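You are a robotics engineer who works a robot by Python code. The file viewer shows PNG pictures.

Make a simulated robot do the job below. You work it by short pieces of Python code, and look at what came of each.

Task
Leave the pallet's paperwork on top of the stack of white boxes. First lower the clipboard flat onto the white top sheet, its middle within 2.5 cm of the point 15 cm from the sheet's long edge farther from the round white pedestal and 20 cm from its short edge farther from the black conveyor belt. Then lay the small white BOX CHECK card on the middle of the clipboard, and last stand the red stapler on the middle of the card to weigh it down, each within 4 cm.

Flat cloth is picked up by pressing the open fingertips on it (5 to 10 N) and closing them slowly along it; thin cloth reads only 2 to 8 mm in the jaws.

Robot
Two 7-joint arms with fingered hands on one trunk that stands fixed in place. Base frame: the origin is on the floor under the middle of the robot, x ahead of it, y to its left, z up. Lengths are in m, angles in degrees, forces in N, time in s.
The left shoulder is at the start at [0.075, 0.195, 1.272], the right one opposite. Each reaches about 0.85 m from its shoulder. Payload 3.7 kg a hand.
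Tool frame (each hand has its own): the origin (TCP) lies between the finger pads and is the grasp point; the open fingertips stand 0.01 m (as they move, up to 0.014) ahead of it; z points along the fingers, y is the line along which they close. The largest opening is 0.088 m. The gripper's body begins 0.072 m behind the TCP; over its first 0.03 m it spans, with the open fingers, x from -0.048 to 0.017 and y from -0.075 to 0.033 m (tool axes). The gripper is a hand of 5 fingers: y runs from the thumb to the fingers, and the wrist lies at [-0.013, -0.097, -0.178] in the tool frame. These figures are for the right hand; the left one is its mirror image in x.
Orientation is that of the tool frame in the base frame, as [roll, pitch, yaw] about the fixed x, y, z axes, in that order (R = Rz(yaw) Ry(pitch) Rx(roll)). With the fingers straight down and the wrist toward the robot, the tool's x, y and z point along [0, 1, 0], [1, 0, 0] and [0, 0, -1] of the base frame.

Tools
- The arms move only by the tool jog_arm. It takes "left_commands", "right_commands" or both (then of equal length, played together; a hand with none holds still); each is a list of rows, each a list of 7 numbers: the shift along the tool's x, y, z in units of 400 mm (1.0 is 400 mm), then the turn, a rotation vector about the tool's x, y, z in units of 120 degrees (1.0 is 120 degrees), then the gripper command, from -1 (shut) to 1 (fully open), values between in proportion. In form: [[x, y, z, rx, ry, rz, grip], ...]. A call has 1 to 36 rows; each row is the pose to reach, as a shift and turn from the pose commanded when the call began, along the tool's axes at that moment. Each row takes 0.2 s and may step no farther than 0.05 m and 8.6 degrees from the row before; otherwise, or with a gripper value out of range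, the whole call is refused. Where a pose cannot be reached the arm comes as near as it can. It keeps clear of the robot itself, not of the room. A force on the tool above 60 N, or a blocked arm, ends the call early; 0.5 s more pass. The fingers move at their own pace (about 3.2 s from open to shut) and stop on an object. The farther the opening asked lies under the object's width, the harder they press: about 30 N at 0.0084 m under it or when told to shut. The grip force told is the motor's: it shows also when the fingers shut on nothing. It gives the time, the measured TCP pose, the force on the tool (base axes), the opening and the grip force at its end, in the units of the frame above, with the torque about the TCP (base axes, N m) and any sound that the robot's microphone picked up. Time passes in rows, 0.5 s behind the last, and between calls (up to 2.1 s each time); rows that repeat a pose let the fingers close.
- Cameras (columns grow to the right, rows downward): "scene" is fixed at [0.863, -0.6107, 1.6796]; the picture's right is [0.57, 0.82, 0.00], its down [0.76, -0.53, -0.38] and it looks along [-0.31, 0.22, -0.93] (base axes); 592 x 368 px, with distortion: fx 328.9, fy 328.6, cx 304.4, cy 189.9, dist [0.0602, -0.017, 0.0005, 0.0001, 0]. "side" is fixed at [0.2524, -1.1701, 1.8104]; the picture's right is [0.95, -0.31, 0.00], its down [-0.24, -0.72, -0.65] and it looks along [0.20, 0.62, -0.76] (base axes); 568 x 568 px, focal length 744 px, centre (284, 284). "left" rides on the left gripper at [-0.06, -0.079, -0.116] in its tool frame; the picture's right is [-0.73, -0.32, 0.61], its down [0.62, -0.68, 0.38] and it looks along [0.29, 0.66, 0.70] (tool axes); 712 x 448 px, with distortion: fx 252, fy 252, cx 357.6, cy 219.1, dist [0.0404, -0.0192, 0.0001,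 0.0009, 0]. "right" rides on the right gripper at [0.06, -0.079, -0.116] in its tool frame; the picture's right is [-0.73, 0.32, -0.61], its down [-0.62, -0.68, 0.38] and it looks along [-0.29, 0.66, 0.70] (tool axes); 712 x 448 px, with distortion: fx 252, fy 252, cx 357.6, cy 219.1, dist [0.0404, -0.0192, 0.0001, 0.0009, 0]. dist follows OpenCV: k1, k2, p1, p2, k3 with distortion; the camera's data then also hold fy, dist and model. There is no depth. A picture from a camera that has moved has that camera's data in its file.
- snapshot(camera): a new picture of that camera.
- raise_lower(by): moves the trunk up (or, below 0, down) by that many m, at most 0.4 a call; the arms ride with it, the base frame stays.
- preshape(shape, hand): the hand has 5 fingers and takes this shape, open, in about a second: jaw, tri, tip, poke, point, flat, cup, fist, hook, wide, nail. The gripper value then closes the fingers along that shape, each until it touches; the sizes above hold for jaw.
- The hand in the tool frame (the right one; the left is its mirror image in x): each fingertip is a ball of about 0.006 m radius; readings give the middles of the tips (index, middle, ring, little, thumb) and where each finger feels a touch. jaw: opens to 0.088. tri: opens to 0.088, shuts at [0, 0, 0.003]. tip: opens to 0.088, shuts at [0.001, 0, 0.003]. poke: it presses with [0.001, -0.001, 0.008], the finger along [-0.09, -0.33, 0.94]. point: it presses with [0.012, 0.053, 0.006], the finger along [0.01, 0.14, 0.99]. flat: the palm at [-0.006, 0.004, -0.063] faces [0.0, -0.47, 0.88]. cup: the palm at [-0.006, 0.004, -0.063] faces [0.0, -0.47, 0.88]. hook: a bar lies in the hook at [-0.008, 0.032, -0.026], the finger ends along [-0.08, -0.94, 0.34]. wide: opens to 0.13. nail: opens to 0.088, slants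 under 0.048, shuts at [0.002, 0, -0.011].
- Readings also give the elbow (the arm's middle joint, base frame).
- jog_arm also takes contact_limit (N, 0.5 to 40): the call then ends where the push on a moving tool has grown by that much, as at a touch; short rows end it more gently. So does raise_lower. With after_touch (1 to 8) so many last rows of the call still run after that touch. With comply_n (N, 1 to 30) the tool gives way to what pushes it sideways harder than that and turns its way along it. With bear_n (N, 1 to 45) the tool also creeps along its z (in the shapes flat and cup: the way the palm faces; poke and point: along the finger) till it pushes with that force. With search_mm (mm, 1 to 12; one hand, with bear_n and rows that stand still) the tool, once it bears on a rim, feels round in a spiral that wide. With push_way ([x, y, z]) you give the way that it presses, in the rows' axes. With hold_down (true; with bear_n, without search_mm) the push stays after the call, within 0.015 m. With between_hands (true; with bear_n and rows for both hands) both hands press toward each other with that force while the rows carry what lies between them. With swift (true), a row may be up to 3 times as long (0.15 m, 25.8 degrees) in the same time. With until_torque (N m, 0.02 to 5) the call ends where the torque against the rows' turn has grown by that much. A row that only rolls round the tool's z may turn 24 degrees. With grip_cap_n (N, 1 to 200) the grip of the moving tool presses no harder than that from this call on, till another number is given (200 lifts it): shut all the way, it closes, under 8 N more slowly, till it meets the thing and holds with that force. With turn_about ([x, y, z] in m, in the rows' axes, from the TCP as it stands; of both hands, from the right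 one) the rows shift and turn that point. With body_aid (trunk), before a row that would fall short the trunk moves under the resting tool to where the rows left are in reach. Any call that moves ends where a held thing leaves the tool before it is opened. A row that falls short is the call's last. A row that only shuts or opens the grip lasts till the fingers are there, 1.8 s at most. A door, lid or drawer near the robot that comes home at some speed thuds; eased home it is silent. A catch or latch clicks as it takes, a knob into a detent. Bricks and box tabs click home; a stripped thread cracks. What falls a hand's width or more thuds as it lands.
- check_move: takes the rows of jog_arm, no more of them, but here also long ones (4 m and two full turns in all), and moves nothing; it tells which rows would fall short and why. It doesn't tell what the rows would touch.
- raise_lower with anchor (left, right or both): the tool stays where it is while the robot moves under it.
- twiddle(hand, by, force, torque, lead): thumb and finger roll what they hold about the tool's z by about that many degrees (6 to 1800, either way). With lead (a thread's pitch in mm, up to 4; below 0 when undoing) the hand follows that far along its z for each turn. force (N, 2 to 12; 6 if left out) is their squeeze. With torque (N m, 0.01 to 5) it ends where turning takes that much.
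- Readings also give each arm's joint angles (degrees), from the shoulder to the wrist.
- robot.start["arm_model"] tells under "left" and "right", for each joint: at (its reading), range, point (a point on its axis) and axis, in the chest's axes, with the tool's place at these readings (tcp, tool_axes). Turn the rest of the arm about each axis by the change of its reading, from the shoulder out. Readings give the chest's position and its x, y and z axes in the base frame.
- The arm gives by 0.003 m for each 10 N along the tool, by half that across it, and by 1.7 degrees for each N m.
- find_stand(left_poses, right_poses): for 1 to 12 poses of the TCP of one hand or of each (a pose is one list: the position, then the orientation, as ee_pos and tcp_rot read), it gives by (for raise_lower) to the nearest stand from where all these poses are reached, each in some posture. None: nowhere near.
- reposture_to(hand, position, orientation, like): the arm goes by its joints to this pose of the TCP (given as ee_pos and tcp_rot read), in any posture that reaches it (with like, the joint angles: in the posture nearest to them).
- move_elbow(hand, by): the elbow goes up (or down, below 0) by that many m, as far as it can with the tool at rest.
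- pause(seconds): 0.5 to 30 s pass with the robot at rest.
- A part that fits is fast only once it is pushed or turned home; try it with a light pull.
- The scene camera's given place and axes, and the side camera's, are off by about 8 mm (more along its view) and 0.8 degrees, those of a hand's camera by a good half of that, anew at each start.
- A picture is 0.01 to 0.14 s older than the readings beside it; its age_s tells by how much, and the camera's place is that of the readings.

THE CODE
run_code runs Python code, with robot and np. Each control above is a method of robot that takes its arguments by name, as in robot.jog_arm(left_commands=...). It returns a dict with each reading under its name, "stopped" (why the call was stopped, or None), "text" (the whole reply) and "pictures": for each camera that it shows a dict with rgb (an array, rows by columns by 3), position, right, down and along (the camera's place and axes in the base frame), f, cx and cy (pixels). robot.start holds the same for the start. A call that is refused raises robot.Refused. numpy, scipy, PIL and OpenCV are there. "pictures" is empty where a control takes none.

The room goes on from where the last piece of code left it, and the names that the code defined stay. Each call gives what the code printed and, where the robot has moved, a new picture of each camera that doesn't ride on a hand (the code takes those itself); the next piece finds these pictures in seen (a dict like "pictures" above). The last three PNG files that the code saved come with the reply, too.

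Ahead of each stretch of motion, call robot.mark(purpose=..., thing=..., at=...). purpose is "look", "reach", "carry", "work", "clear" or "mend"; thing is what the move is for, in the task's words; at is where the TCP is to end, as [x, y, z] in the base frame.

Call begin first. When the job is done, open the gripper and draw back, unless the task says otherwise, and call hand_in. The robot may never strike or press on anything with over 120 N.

Request:
begin()

```text
The code runs in /workdir/runs/start0.
time_s: 0.0
left_ee_pos: [0.5076, -0.0663, 1.0808]
left_tcp_rot: [-180.0, 0.1, 90.1]
left_wrist_force: [0.0, 0.1, 0.3]
left_torque: [-0.04, -0.02, -0.01]
left_opening: 0.0876
left_grip_force: 0.0
left_shape: jaw
left_fingertips: [[-0.0055, 0.0486, 0.0017], [0.0091, 0.05, 0.003], [0.0228, 0.0501, 0.0001], [0.0359, 0.048, -0.0162], [0.0006, -0.0497, 0.0013]]
left_joint angles: [67.9, 10.2, -64.9, 109.9, 29.7, -110.0, 73.0]
left_elbow: [0.3792, 0.2269, 1.1325]
right_ee_pos: [0.2954, -0.3148, 0.8957]
right_tcp_rot: [-180.0, 0.1, 90.1]
right_wrist_force: [0.8, 0.6, -0.4]
right_torque: [0.01, -0.01, 0.02]
right_opening: 0.0878
right_grip_force: 0.1
right_shape: jaw
right_fingertips: [[0.0056, 0.0489, 0.0024], [-0.0093, 0.0498, 0.003], [-0.0224, 0.0492, -0.0006], [-0.0359, 0.0477, -0.0162], [0.0006, -0.0498, 0.0007]]
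right_joint angles: [-58.2, 64.5, 17.8, 141.5, 12.0, -47.9, 57.3]
right_elbow: [-0.0324, -0.4989, 1.1874]
trunk travel left (down, up): [-0.29, 0.126]
chest position: [0.0553, 0.0003, 1.2733]
chest axes: [[0.9966, 0.0002, -0.0829], [-0.0002, 1.0, 0.0], [0.0829, 0.0, 0.9966]]
at 0 s; pictures: scene, side
```

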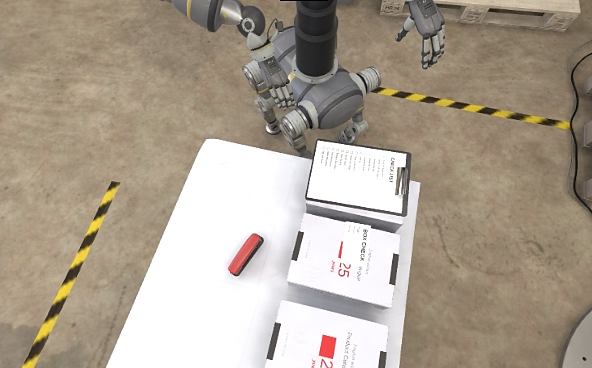

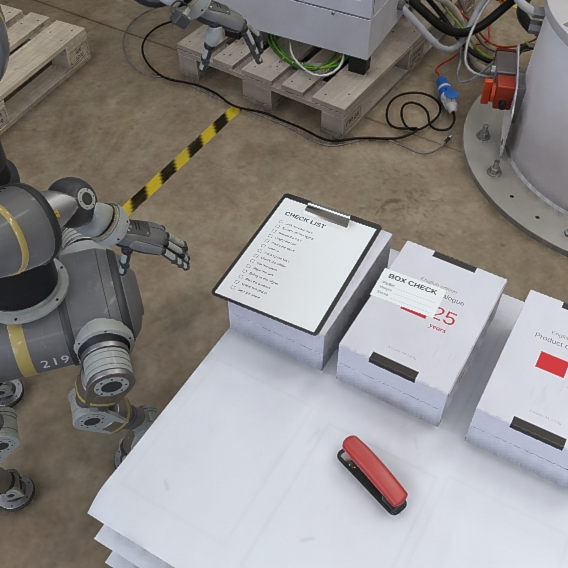

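```python
from PIL import Image
import cv2
s=robot.start
print(s.keys())
for k,v in s.items():
    if k not in('pictures','text'): print(k,v)
P={}
for c in ['scene','side','left','right']:
    r=robot.snapshot(camera=c)
    p=r['pictures'][c]; P[c]=p
    print(c,{k:v for k,v in p.items() if k!='rgb'})
def save(im,name,sc=2,crop=None):
    if crop: im=im[crop[1]:crop[3],crop[0]:crop[2]]
    Image.fromarray(cv2.resize(im,None,fx=sc,fy=sc,interpolation=cv2.INTER_CUBIC)).save(name)
save(P['scene']['rgb'],'a.png',2.5); save(P['left']['rgb'],'b.png',2); save(P['right']['rgb'],'c.png',2)
```

```text
dict_keys(['stopped', 'text', 'time_s', 'left_ee_pos', 'left_tcp_rot', 'left_wrist_force', 'left_torque', 'left_opening', 'left_grip_force', 'left_shape', 'left_fingertips', 'left_joint angles', 'left_elbow', 'right_ee_pos', 'right_tcp_rot', 'right_wrist_force', 'right_torque', 'right_opening', 'right_grip_force', 'right_shape', 'right_fingertips', 'right_joint angles', 'right_elbow', 'trunk travel left (down, up)', 'chest position', 'chest axes', 'pictures', 'arm_model'])
stopped None
time_s 0.0
left_ee_pos [0.5076, -0.0663, 1.0808]
left_tcp_rot [-180.0, 0.1, 90.1]
left_wrist_force [0.0, 0.1, 0.3]
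left_torque [-0.04, -0.02, -0.01]
left_opening 0.0876
left_grip_force 0.0
left_shape jaw
left_fingertips [[-0.0055, 0.0486, 0.0017], [0.0091, 0.05, 0.003], [0.0228, 0.0501, 0.0001], [0.0359, 0.048, -0.0162], [0.0006, -0.0497, 0.0013]]
left_joint angles [67.9, 10.2, -64.9, 109.9, 29.7, -110.0, 73.0]
left_elbow [0.3792, 0.2269, 1.1325]
right_ee_pos [0.2954, -0.3148, 0.8957]
right_tcp_rot [-180.0, 0.1, 90.1]
right_wrist_force [0.8, 0.6, -0.4]
right_torque [0.01, -0.01, 0.02]
right_opening 0.0878
right_grip_force 0.1
right_shape jaw
right_fingertips [[0.0056, 0.0489, 0.0024], [-0.0093, 0.0498, 0.003], [-0.0224, 0.0492, -0.0006], [-0.0359, 0.0477, -0.0162], [0.0006, -0.0498, 0.0007]]
right_joint angles [-58.2, 64.5, 17.8, 141.5, 12.0, -47.9, 57.3]
right_elbow [-0.0324, -0.4989, 1.1874]
trunk travel left (down, up) [-0.29, 0.126]
chest position [0.0553, 0.0003, 1.2733]
chest axes [[0.9966, 0.0002, -0.0829], [-0.0002, 1.0, 0.0], [0.0829, 0.0, 0.9966]]
arm_model {'left': {'at': [67.85, 10.15, -64.94, 109.89, 29.69, -109.96, 73.03], 'range': [[-66.0, 170.0], [-23.0, 147.0], [-147.0, 147.0], [2.0, 144.0], [-164.0, 164.0], [-115.0, 115.0], [-172.0, 172.0]], 'point': [[0.02, 0.125, 0.0], [0.02, 0.195, 0.0], [0.111, 0.2126, -0.037], [0.3326, 0.2269, -0.1135], [0.3594, 0.1345, -0.0775], [0.3551, -0.0532, 0.0141], [0.3917, -0.0532, -0.027]], 'axis': [[0.0, -1.0, 0.0], [0.377, 0.0, 0.9262], [-0.9117, -0.1763, 0.3711], [-0.2724, -0.4169, -0.8672], [0.0209, 0.8985, -0.4385], [-0.7131, -0.294, -0.6365], [-0.6658, -0.0004, 0.7461]], 'slides': [False, False, False, False, False, False, False], 'tcp': [0.4664, -0.0658, -0.1551], 'tool_axes': [[-0.0019, 1.0, -0.0012], [0.9966, 0.002, 0.0827], [0.0827, -0.001, -0.9966]]}, 'right': {'at': [-58.16, 64.54, 17.81, 141.52, 11.99, -47.89, 57.31], 'range':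 [[-66.0, 170.0], [-23.0, 147.0], [-147.0, 147.0], [2.0, 144.0], [-164.0, 164.0], [-115.0, 115.0], [-172.0, 172.0]], 'point': [[0.02, -0.125, 0.0], [0.02, -0.195, 0.0], [-0.0165, -0.2851, -0.0226], [-0.0794, -0.4994, -0.0954], [0.0042, -0.4579, -0.1383], [0.1597, -0.3274, -0.1874], [0.1963, -0.3274, -0.2284]], 'axis': [[0.0, -1.0, 0.0], [-0.5276, 0.0, 0.8495], [-0.3652, -0.9029, -0.2268], [0.5688, -0.4093, 0.7134], [0.7444, 0.625, -0.235], [0.629, -0.5384, 0.5607], [0.6653, -0.0003, -0.7466]], 'slides': [False, False, False, False, False, False, False], 'tcp': [0.2709, -0.3149, -0.3567], 'tool_axes': [[-0.0013, 1.0, -0.0015], [0.9966, 0.0014, 0.082], [0.082, -0.0014, -0.9966]]}}
scene {'position': array([ 0.863 , -0.6107,  1.6796]), 'right': array([0.5745, 0.8185, 0.    ]), 'down': array([ 0.7581, -0.5322, -0.3769]), 'along': array([-0.3085,  0.2165, -0.9263]), 'f': 328.9, 'cx': 304.4, 'cy': 189.9, 'fy': 328.6, 'dist': array([ 0.0602, -0.017 ,  0.0005,  0.0001,  0.    ]), 'model': 'radial', 'age_s': 0.083}
side {'position': array([ 0.2524, -1.1701,  1.8104]), 'right': array([ 0.95  , -0.3121,  0.    ]), 'down': array([-0.2371, -0.7215, -0.6505]), 'along': array([ 0.2031,  0.618 , -0.7595]), 'f': 744.4, 'cx': 284.0, 'cy': 284.0, 'age_s': 0.093}
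left {'position': array([ 0.4267, -0.1254,  1.1965]), 'right': array([-0.3208, -0.7271, -0.607 ]), 'down': array([-0.6821,  0.622 , -0.3846]), 'along': array([ 0.6572,  0.2907, -0.6954]), 'f': 252.0, 'cx': 357.6, 'cy': 219.1, 'fy': 252.0, 'dist': array([ 0.0404, -0.0192,  0.0001,  0.0009,  0.    ]), 'model': 'radial', 'age_s': 0.045}
right {'position': array([ 0.2173, -0.2547,  1.0117]), 'right': array([ 0.3244, -0.7254,  0.6071]), 'down': array([-0.6809, -0.6246, -0.3824]), 'along': array([ 0.6565, -0.2893, -0.6966]), 'f': 252.0, 'cx': 357.6, 'cy': 219.1, 'fy': 252.0, 'dist': array([ 0.0404, -0.0192,  0.0001,  0.0009,  0.    ]), 'model': 'radial', 'age_s': 0.023}
at 0 s; pictures: a.png, b.png, c.png
```

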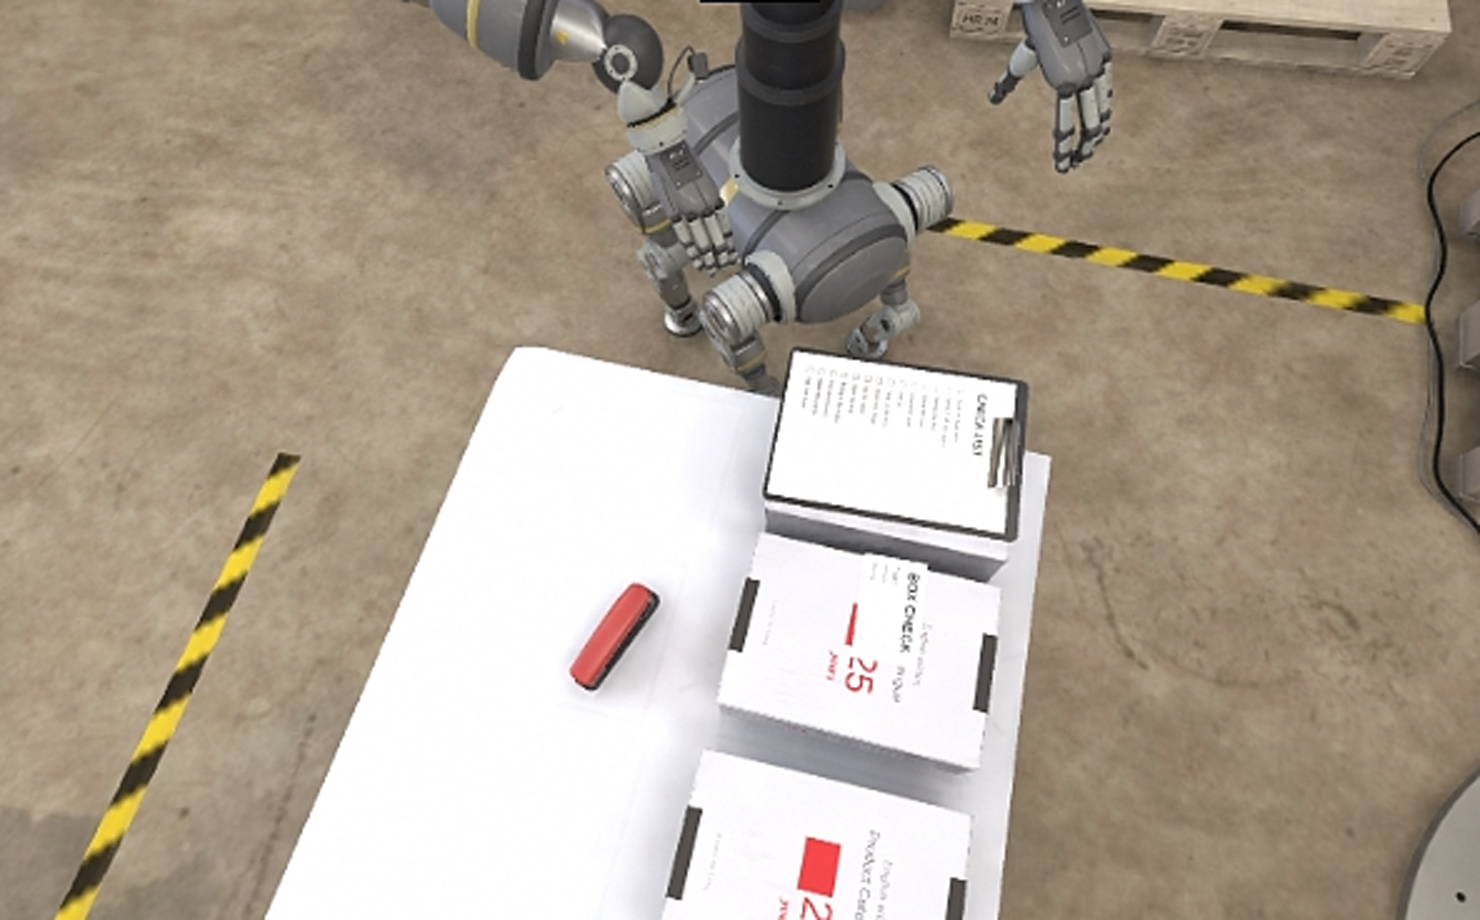

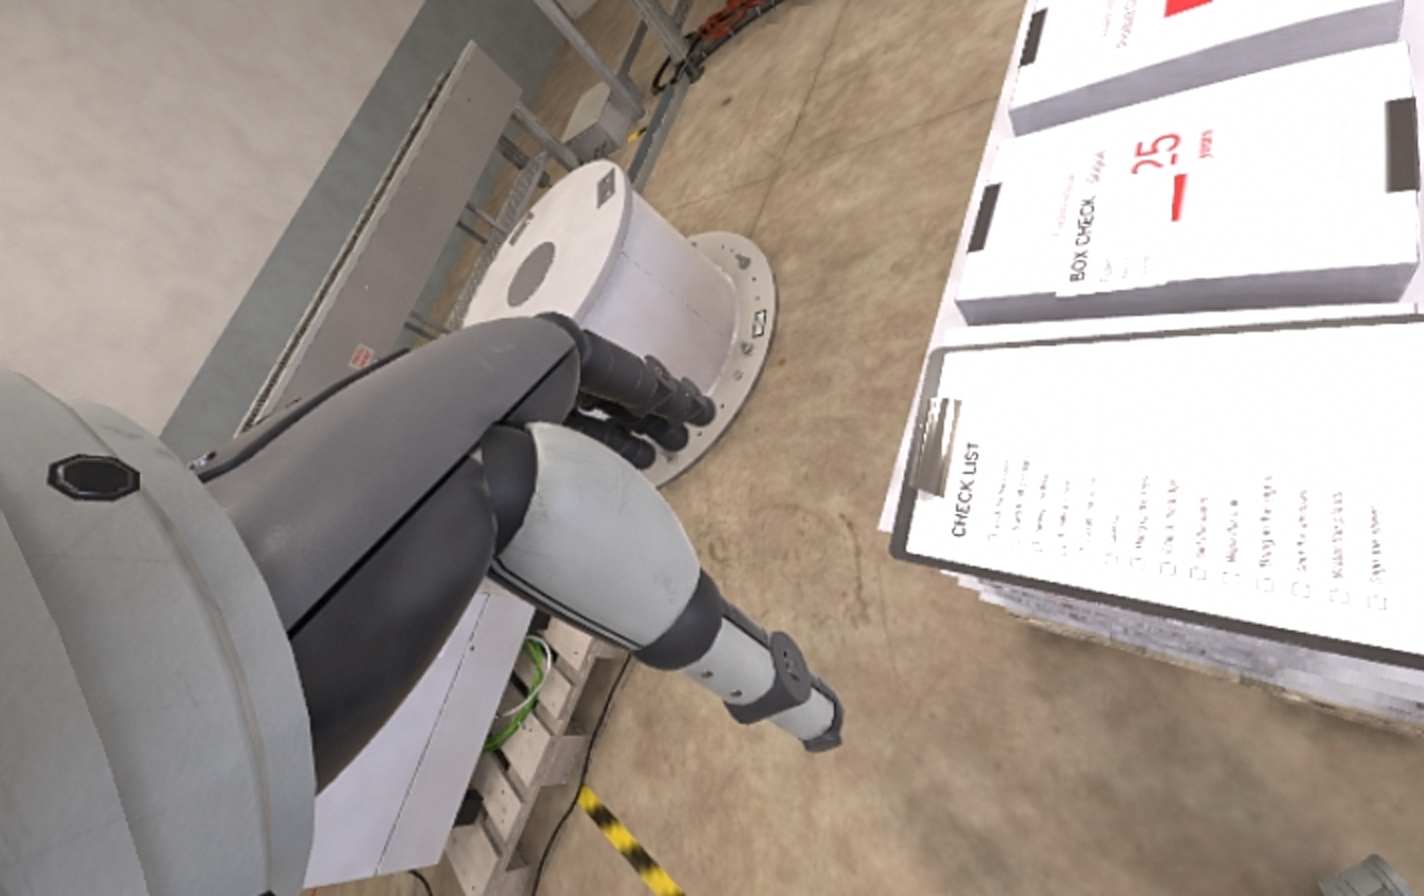

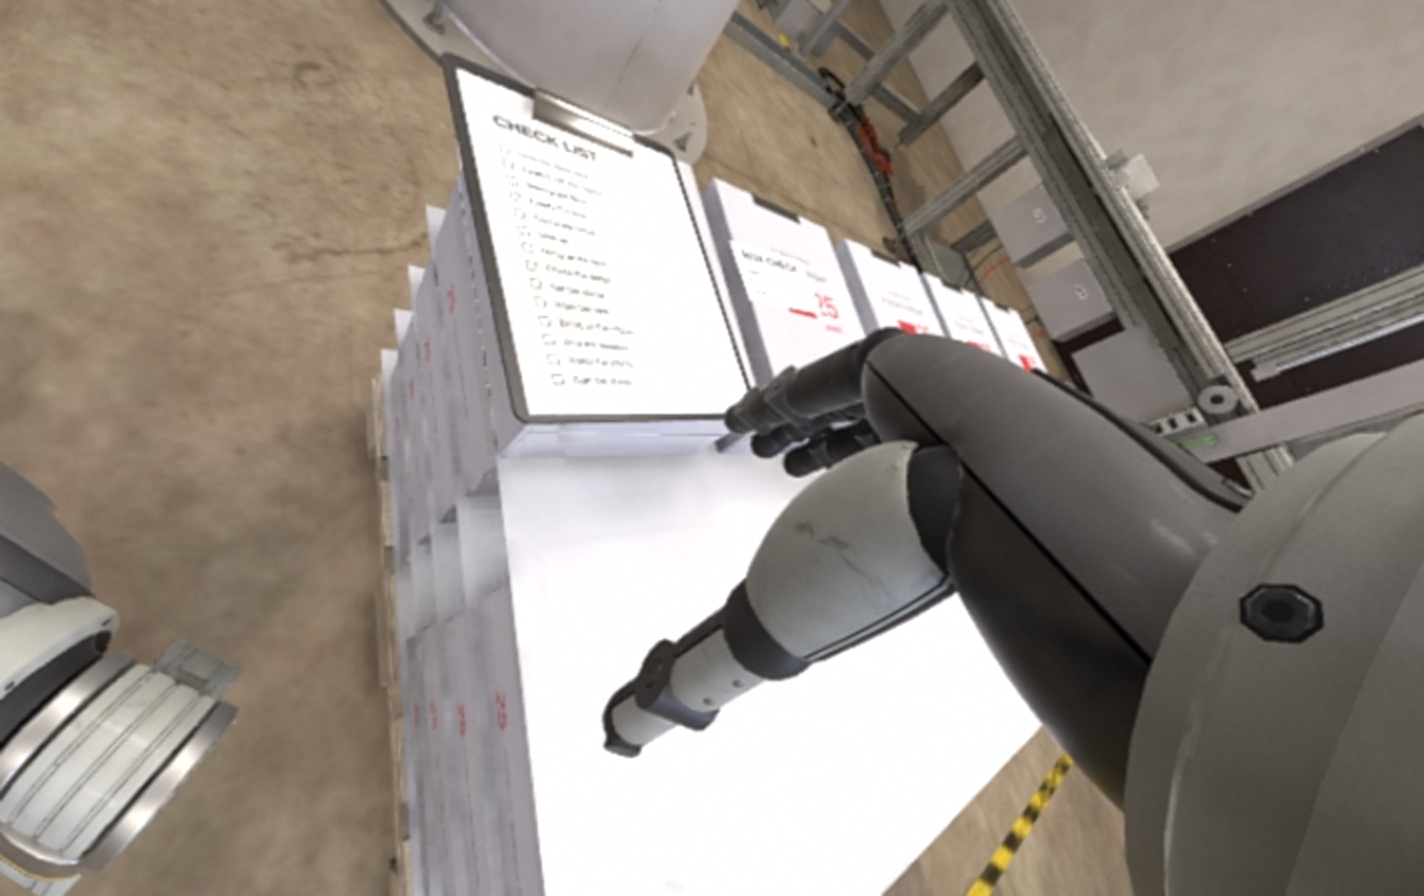

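```python
save(P['side']['rgb'],'a.png',5,(190,170,430,390)); save(P['side']['rgb'],'b.png',2.5); save(P['scene']['rgb'],'c.png',6,(270,125,440,320))
```

```text
at 0 s; pictures: a.png, b.png, c.png
```

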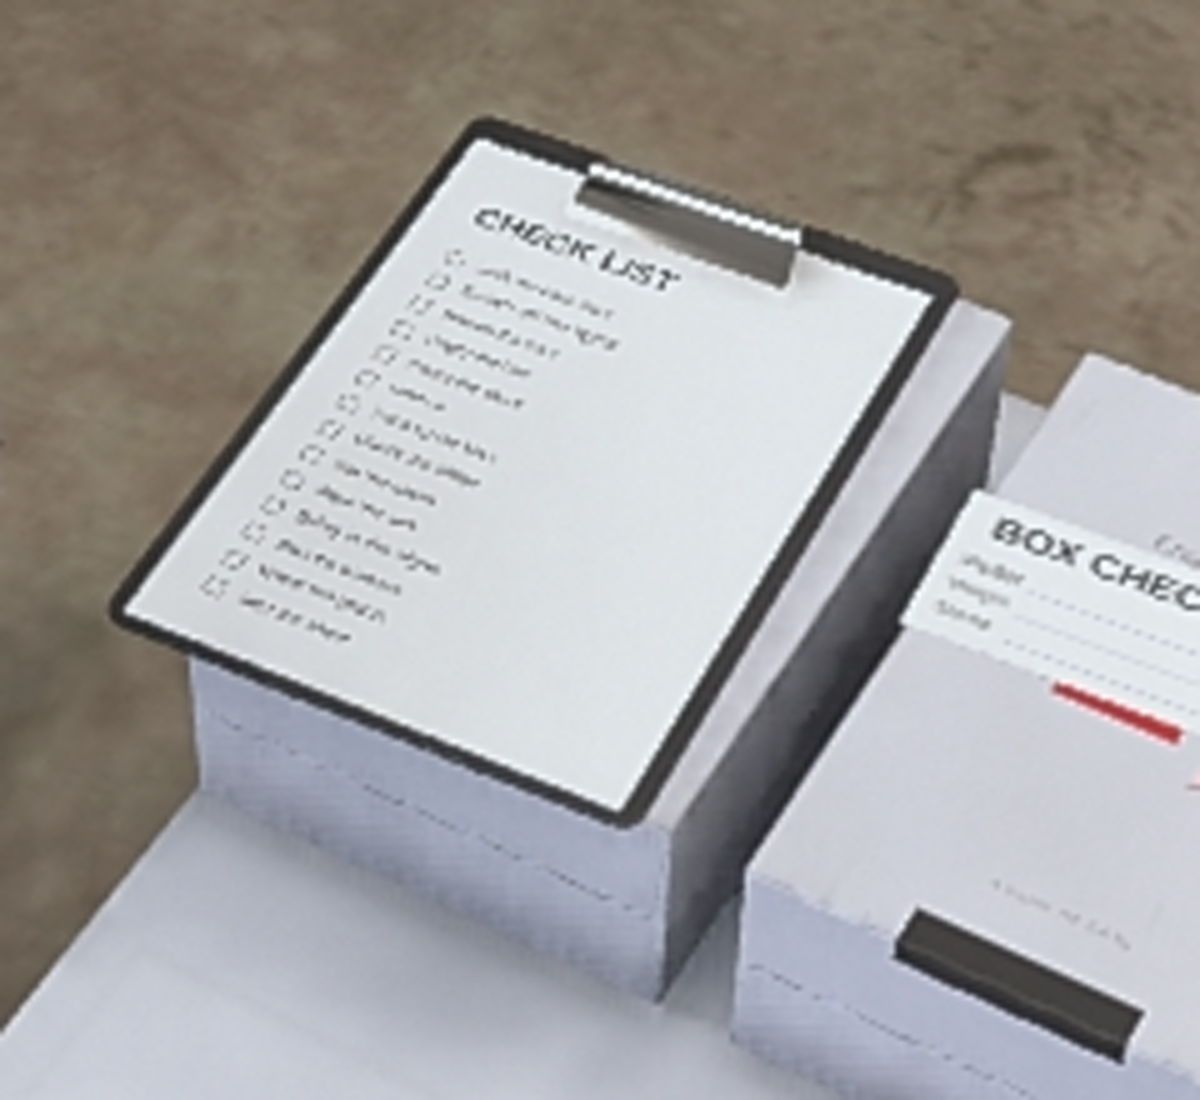

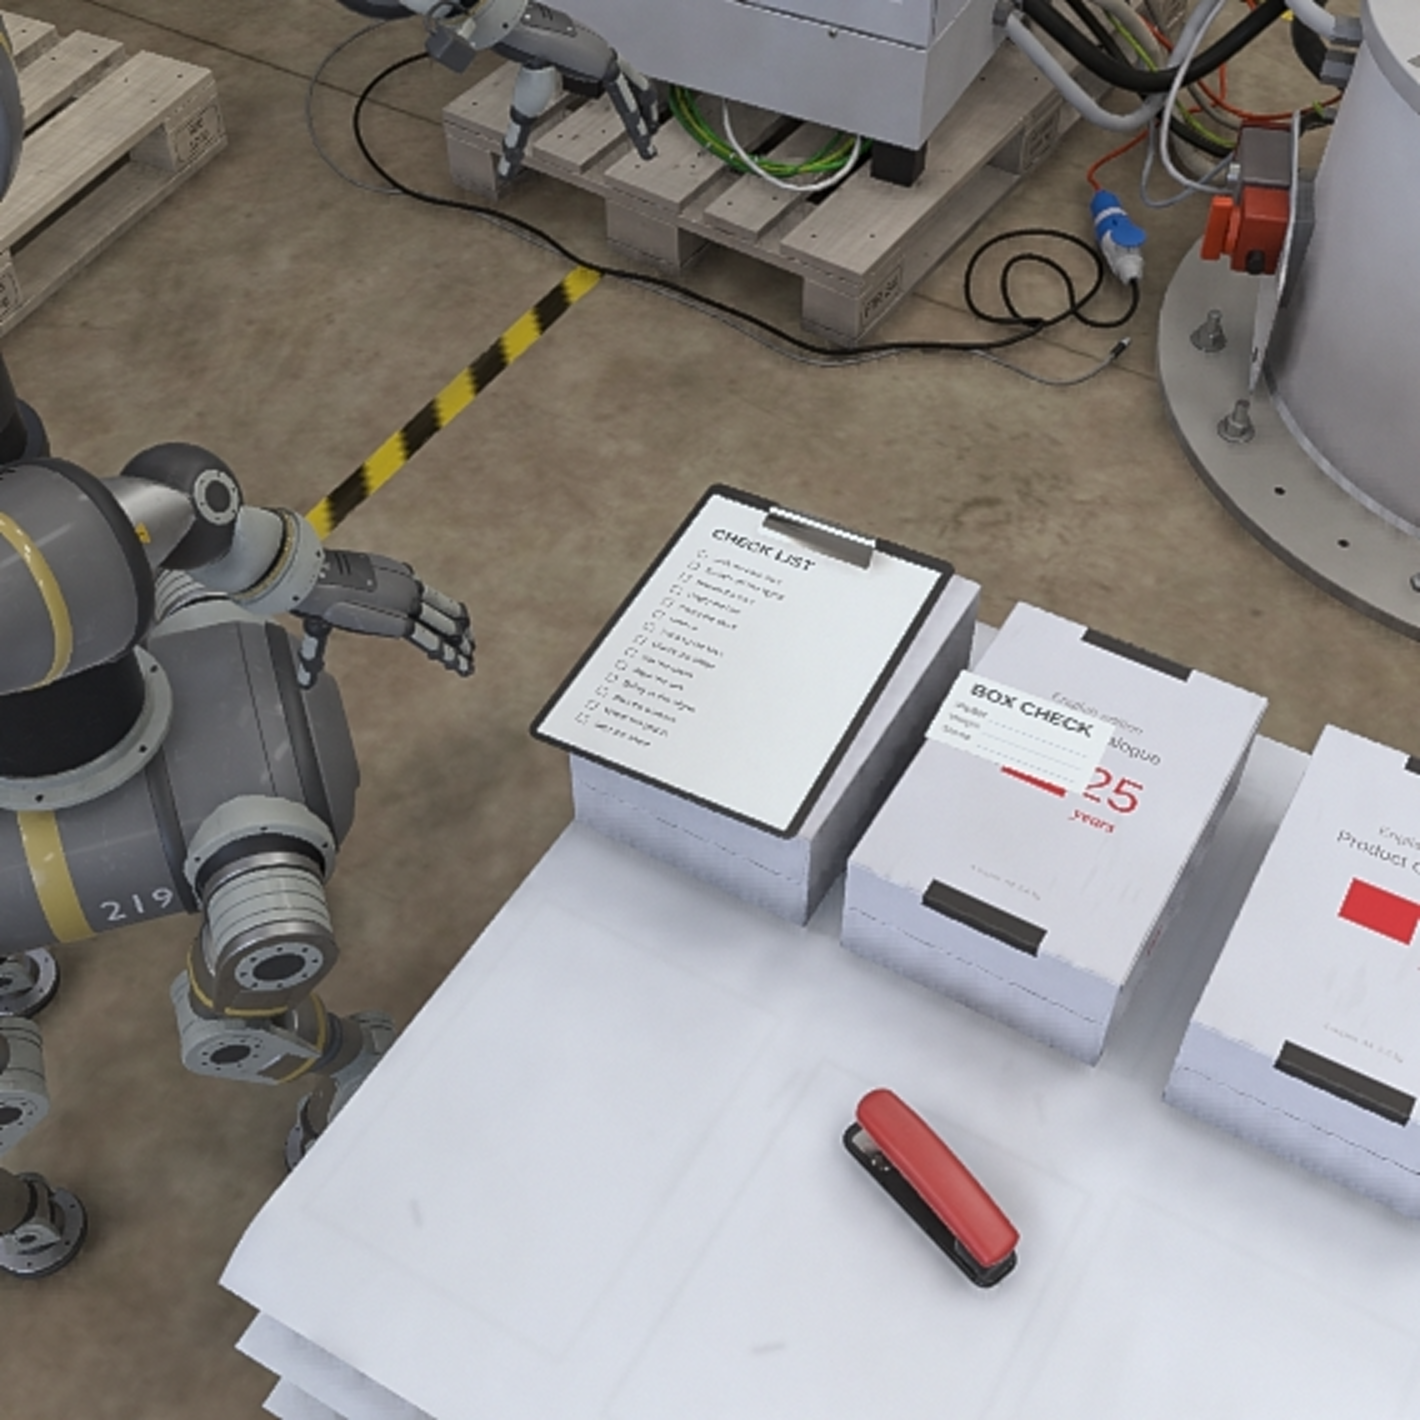

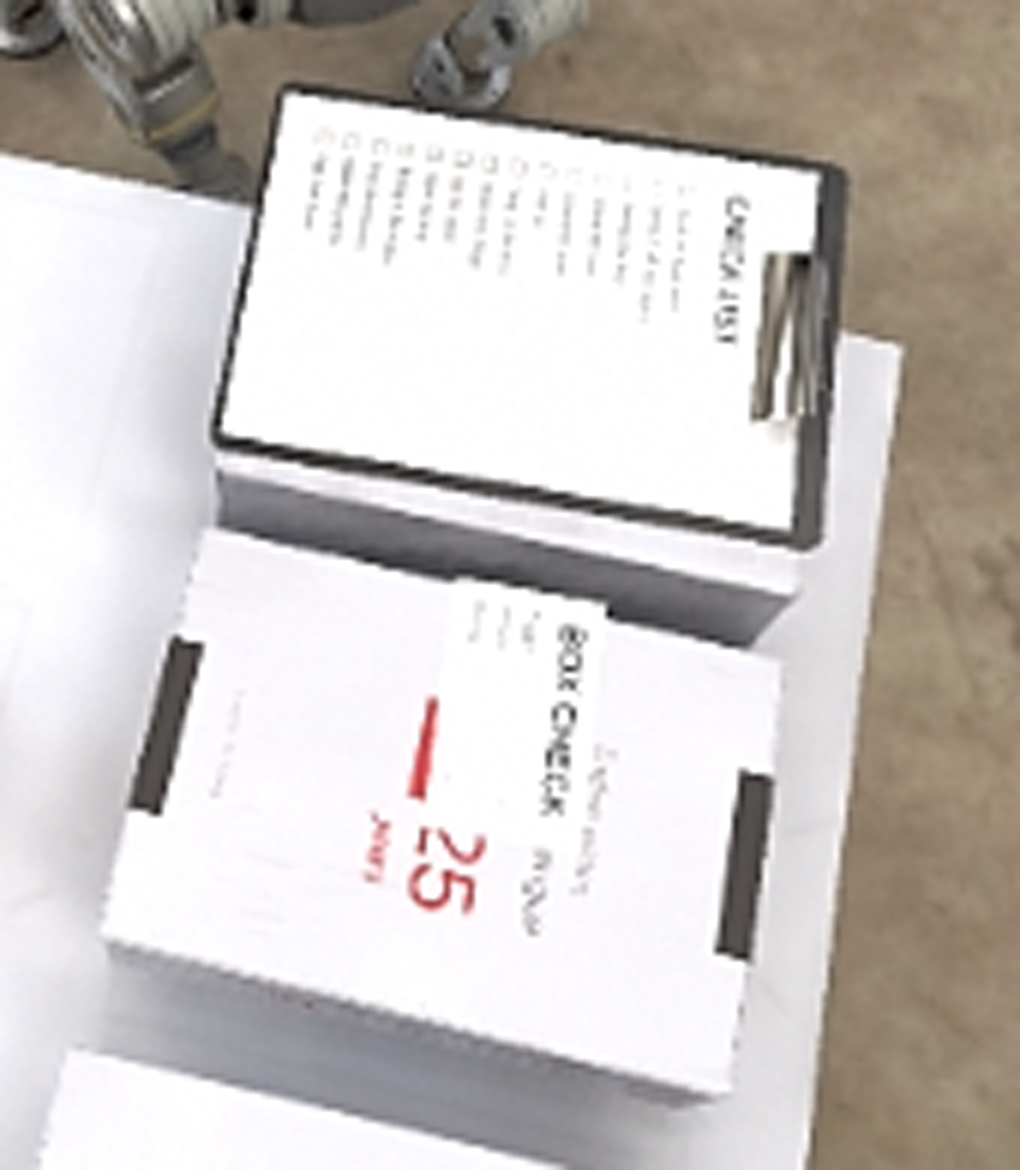

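```python
from scipy.spatial.transform import Rotation as Rot
from scipy.optimize import least_squares
np.set_printoptions(precision=4,suppress=True,linewidth=160)
def cam(p):
    R=np.array([p['right'],p['down'],p['along']],float).T
    U,_,Vt=np.linalg.svd(R); R=U@Vt
    K=np.array([[p['f'],0,p['cx']],[0,p.get('fy',p['f']),p['cy']],[0,0,1]],float)
    return dict(R=R,t=np.array(p['position'],float),K=K,d=np.array(p.get('dist',np.zeros(5)),float))
def ray(c,uv):
    n=cv2.undistortPointsIter(np.array([[uv]],float),c['K'],c['d'],None,None,(3,100,1e-9))[0,0]
    v=c['R']@np.array([n[0],n[1],1]); return v/np.linalg.norm(v)
def proj(c,X):
    X=np.atleast_2d(X); Y=(X-c['t'])@c['R']
    return cv2.projectPoints(Y,np.zeros(3),np.zeros(3),c['K'],c['d'])[0][:,0]
def tri(obs):
    A=np.zeros((3,3));b=np.zeros(3)
    for c,uv in obs:
        v=ray(c,uv);M=np.eye(3)-np.outer(v,v);A+=M;b+=M@c['t']
    X=np.linalg.solve(A,b); return X,[np.round(proj(c,X)[0]-uv,1) for c,uv in obs]
def onz(c,uv,z):
    v=ray(c,uv);return c['t']+v*(z-c['t'][2])/v[2]
C={k:cam(P[k]) for k in P}
save(P['left']['rgb'],'a.png',4,(420,0,712,350)); save(P['right']['rgb'],'b.png',5,(190,10,450,250)); save(P['side']['rgb'],'c.png',6,(320,230,520,440))
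```

```text
at 0 s; pictures: a.png, b.png, c.png
```

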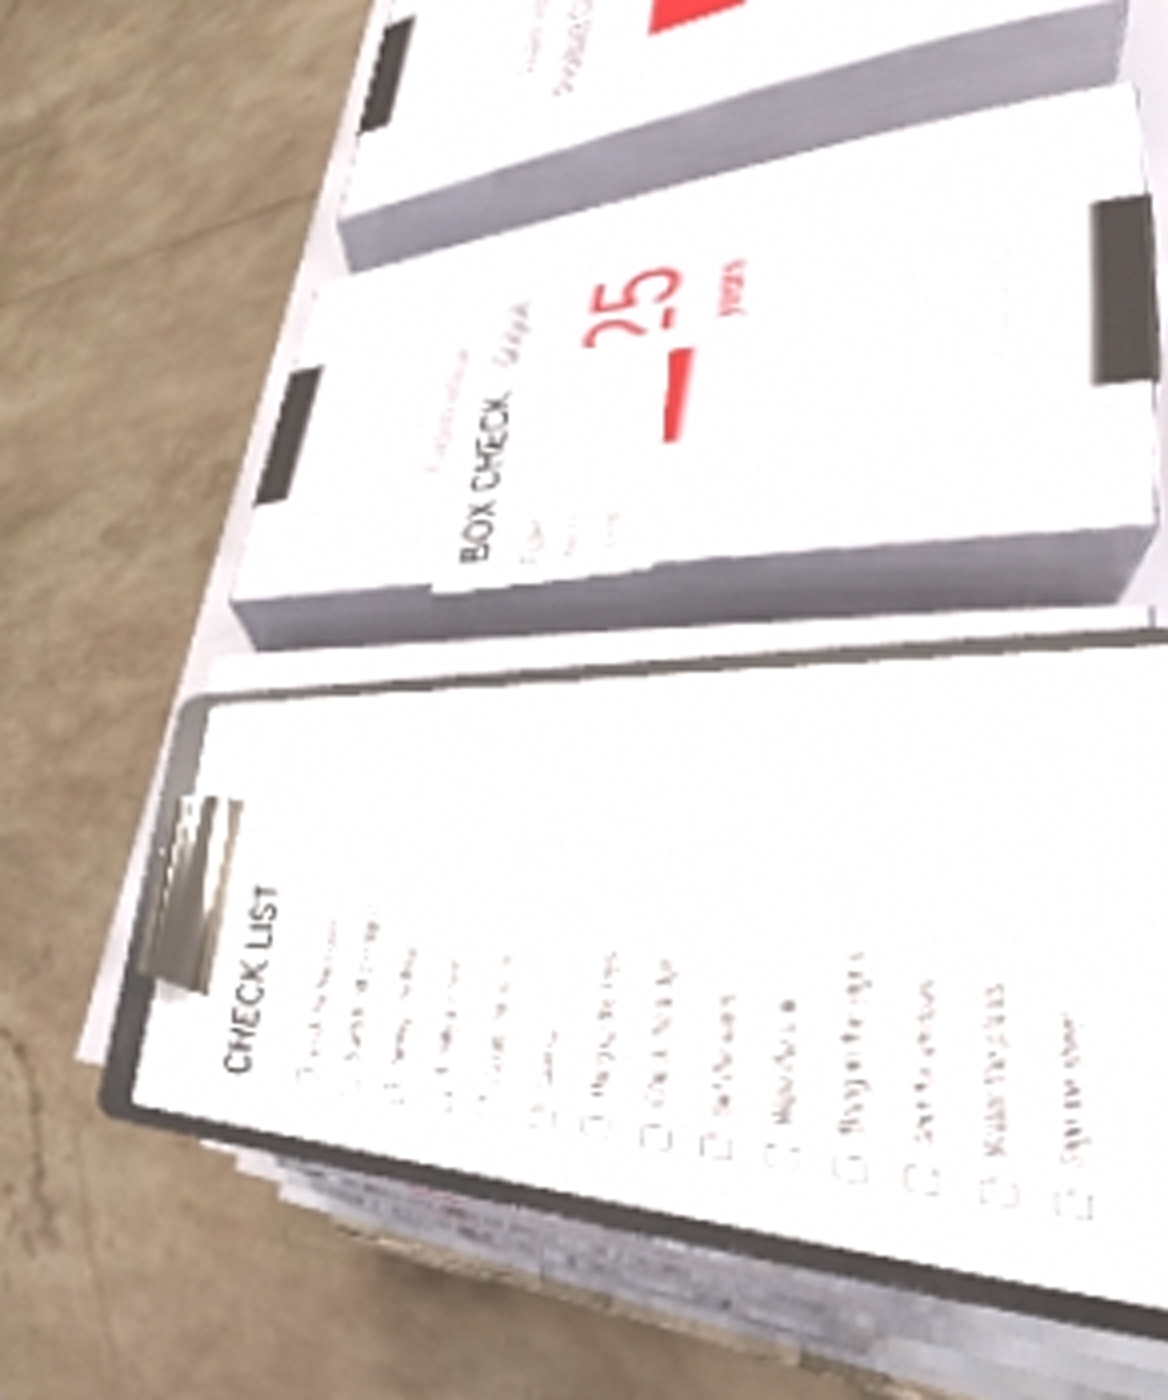

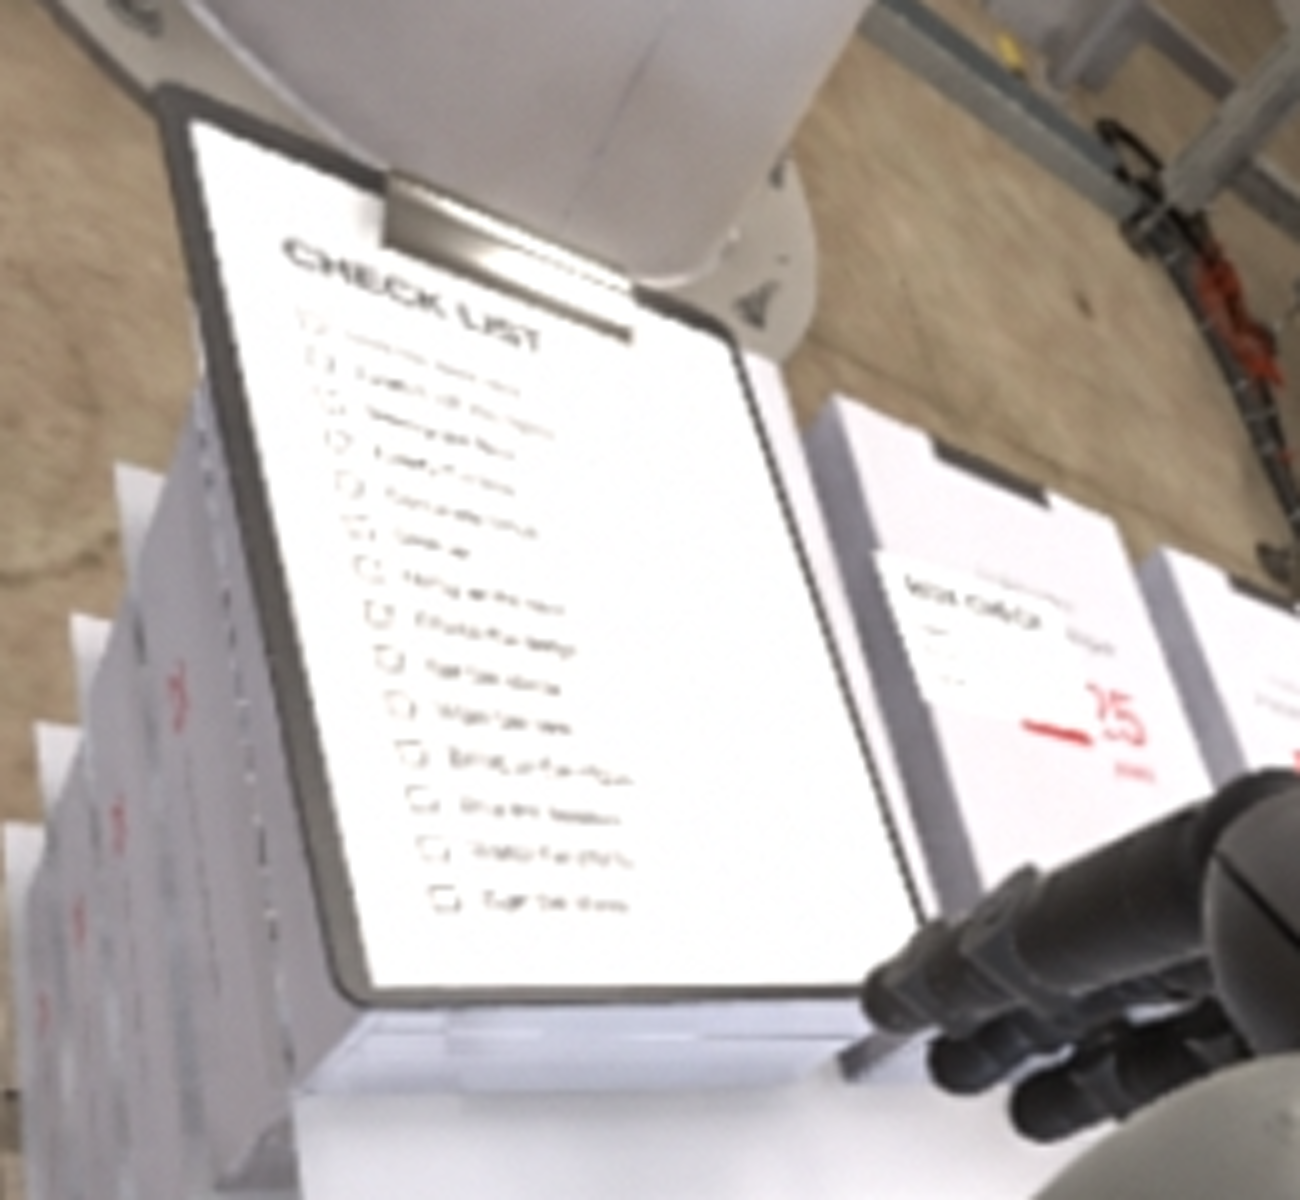

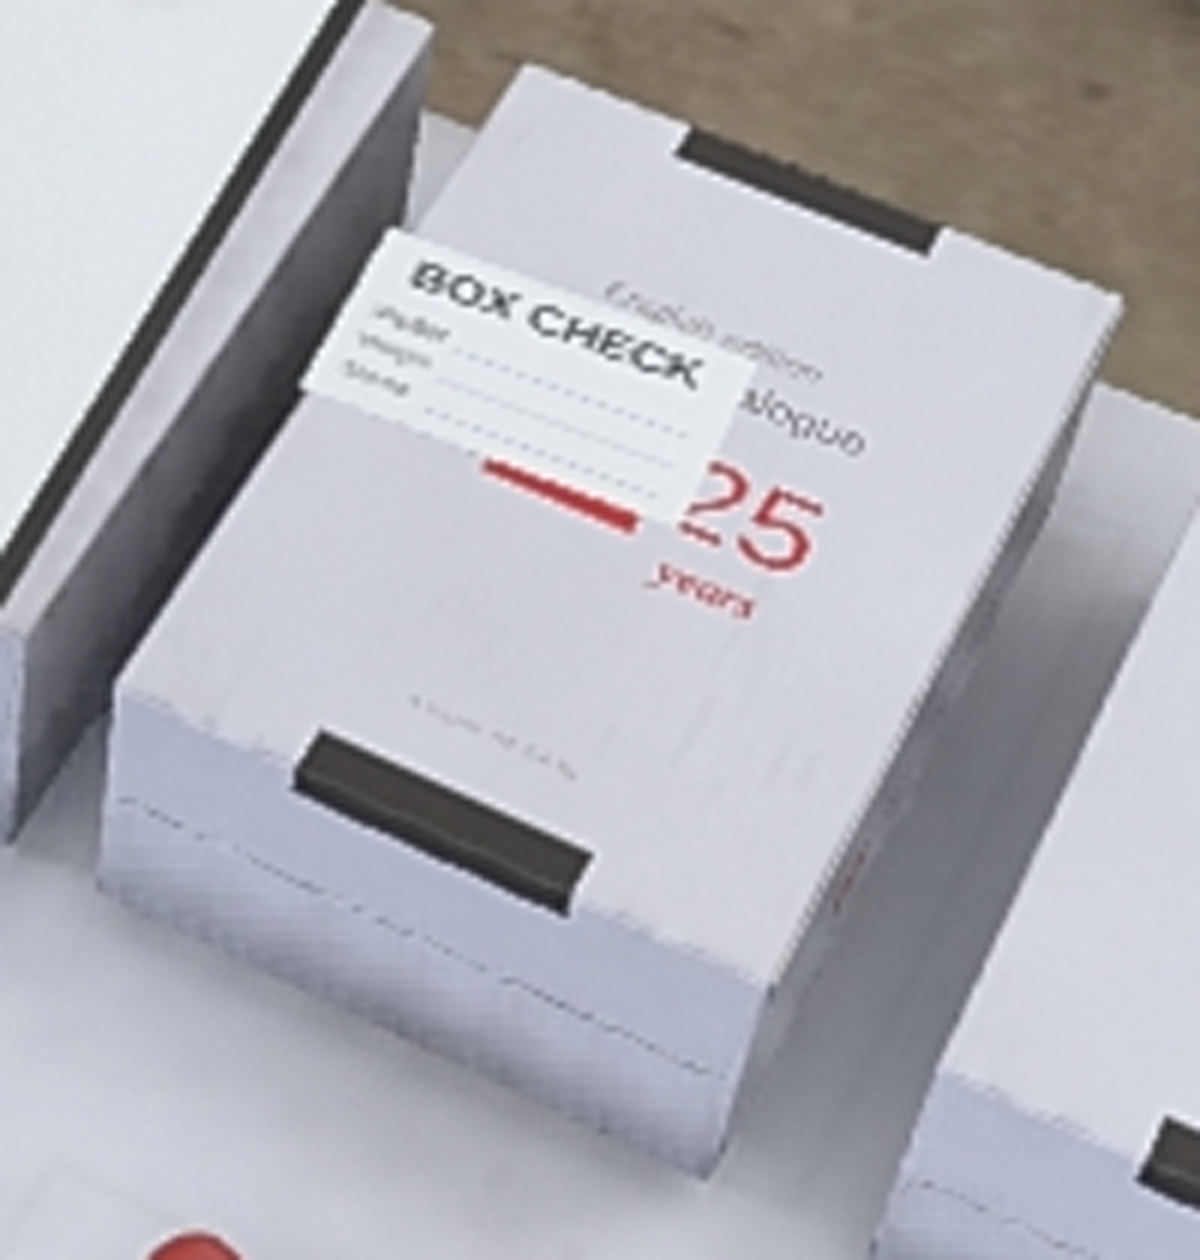

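```python
def Z(x0,y0,s): return lambda U,V:np.array([x0+U/s,y0+V/s])
sA=Z(190,170,5); sB=Z(0,0,2.5); sC=Z(320,230,6); cA=Z(270,125,6); cB=Z(0,0,2.5); lA=Z(420,0,4); rA=Z(190,10,5)
obs={
'pTL':{'side':sA(478,138),'scene':cA(819,174),'left':lA(132,1102),'right':rA(190,119)},
'pTR':{'side':sA(938,292),'scene':cA(791,530),'left':lA(211,707),'right':rA(729,345)},
'pBL':{'side':sA(123,610),'scene':cA(287,94),'right':rA(373,988)},
'pBR':{'side':sA(620,812),'scene':cA(221,433)},
'cardTL':{'side':sC(391,228),'scene':cA(607,604),'left':lA(432,594),'right':rA(872,549)},
'cardBL':{'side':sC(300,388),'scene':cA(456,577),'left':lA(655,568)},
'b2TL':{'side':sC(526,64),'scene':cA(781,660),'left':lA(230,601),'right':rA(836,394)},
'b2BL':{'side':sC(116,685),'scene':cA(207,528),'left':lA(1157,524)},
'b2BR':{'side':sC(768,985),'scene':cA(103,938),'left':lA(1135,83)},
'b2TR':{'side':sC(1123,298),'scene':cA(730,1096),'right':rA(1115,522)},
't1a':{'side':sC(322,731),'scene':cA(203,644),'left':lA(1093,385)},
't1b':{'side':sC(594,854),'scene':cA(160,815),'left':lA(1091,203)},
't2a':{'side':sC(675,155),'scene':cA(739,769),'left':lA(287,500),'right':rA(937,459)},
't2b':{'side':sC(928,257),'scene':cA(715,952),'left':lA(322,366),'right':rA(1052,508)},
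'redL':{'side':sC(481,471),'scene':cA(427,697),'left':lA(679,442),'right':rA(1024,729)},
'redR':{'side':sC(633,533),'scene':cA(406,797),'left':lA(695,347),'right':rA(1094,746)},
'b1TR':{'side':sA(1012,320),'scene':cA(797,594),'right':rA(778,362)},
'b1BR':{'side':sA(670,832),'scene':cA(215,470)},
'b1BRlow':{'side':sA(660,1003),'right':rA(845,1082)},
'b1BLlow':{'side':sA(200,790),'right':rA(298,1092)},
'sheetL':{'scene':cA(904,345),'left':lA(76,1060),'right':rA(114,463)},
'b3TL':{'side':sB(1328,724),'scene':cB(971,815),'left':lA(338,221),'right':rA(1160,546)},
'b3BL':{'side':sB(1196,1020),'scene':cB(705,750)},
}
for k,o in obs.items():
    X,e=tri([(C[c],uv) for c,uv in o.items()]); print(k,X,e)
save(P['side']['rgb'],'a.png',8,(100,200,210,290)); save(P['scene']['rgb'],'b.png',6,(240,0,460,120)); save(P['side']['rgb'],'c.png',8,(170,0,290,90))
```

```text
pTL [ 0.6236 -0.0405  0.7091] [array([-1.6,  0.1]), array([-2.8, -0. ]), array([-7.4, -1.9]), array([1.8, 3.3])]
pTR [ 0.7725 -0.1931  0.713 ] [array([-2.4,  0.4]), array([-2.9,  0.5]), array([-6.8, -0.6]), array([0.8, 1.4])]
pBL [ 0.4142 -0.247   0.7034] [array([0.1, 0.1]), array([-1.7,  0.6]), array([-2.4, -4.1])]
pBR [ 0.5638 -0.3924  0.699 ] [array([-1.5, -1.2]), array([-0.3,  1.1])]
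cardTL [ 0.7473 -0.2947  0.7095] [array([-2. , -0.5]), array([-3.5,  0.3]), array([-8.6,  0.6]), array([1. , 1.3])]
cardBL [ 0.6912 -0.3505  0.7111] [array([-2.2, -0.4]), array([-4.2,  0.2]), array([-10.4,  -0.1])]
b2TL [ 0.821  -0.2397  0.7088] [array([-1.9, -0.3]), array([-2.6,  0.4]), array([-6. ,  0.2]), array([0.9, 1.9])]
b2BL [ 0.5943 -0.4396  0.7107] [array([-2.2, -1.3]), array([-4.7, -0.4]), array([-15.7,   0.3])]
b2BR [ 0.7338 -0.5981  0.7119] [array([-2.6, -1.5]), array([-5.3,  0. ]), array([-11.4,   1.9])]
b2TR [ 0.9656 -0.3942  0.7088] [array([-1.3, -2. ]), array([-1.3,  1.7]), array([-0.6, -0.2])]
t1a [ 0.6457 -0.4761  0.7123] [array([-2.6, -1.1]), array([-4.3,  0.1]), array([-12.9,   0.8])]
t1b [ 0.7039 -0.5422  0.713 ] [array([-3. , -1.1]), array([-4.4,  0.3]), array([-11.5,   1.4])]
t2a [ 0.8498 -0.2951  0.7106] [array([-2.1, -0.4]), array([-3.2,  0.6]), array([-6.7,  0.7]), array([0.9, 1.5])]
t2b [ 0.909  -0.3615  0.711 ] [array([-2.4, -1. ]), array([-3.2,  0.8]), array([-6.5,  1.2]), array([0.9, 1.7])]
redL [ 0.7328 -0.3987  0.7101] [array([-2.3, -0.6]), array([-3.7,  0.2]), array([-10.3,   1.2]), array([0.8, 0.8])]
redR [ 0.7667 -0.437   0.711 ] [array([-2.6, -0.5]), array([-3.6,  0.3]), array([-10.1,   1.4]), array([0.8, 0.9])]
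b1TR [ 0.8042 -0.2072  0.7072] [array([-0.7, -2. ]), array([-0.9,  1.1]), array([-0.5,  0.3])]
b1BR [ 0.5787 -0.4067  0.6982] [array([-1.4, -1.1]), array([-0.3,  1. ])]
b1BRlow [ 0.5733 -0.4292  0.6176] [array([ 0.3, -0.5]), array([-0.1,  0.5])]
b1BLlow [ 0.4348 -0.2553  0.5881] [array([-0.6,  0.7]), array([ 0.3, -1. ])]
sheetL [0.7104 0.0079 0.51  ] [array([-6.7,  6.4]), array([1.2, 9.5]), array([  1.3, -15.5])]
b3TL [ 0.9915 -0.4348  0.71  ] [array([-2.9, -0.4]), array([-3. ,  1.1]), array([-6.1,  1.9]), array([1.2, 1.2])]
b3BL [ 0.7779 -0.6301  0.6945] [array([-3.3, -1.6]), array([-0.6,  2.2])]
at 0 s; pictures: a.png, b.png, c.png
```

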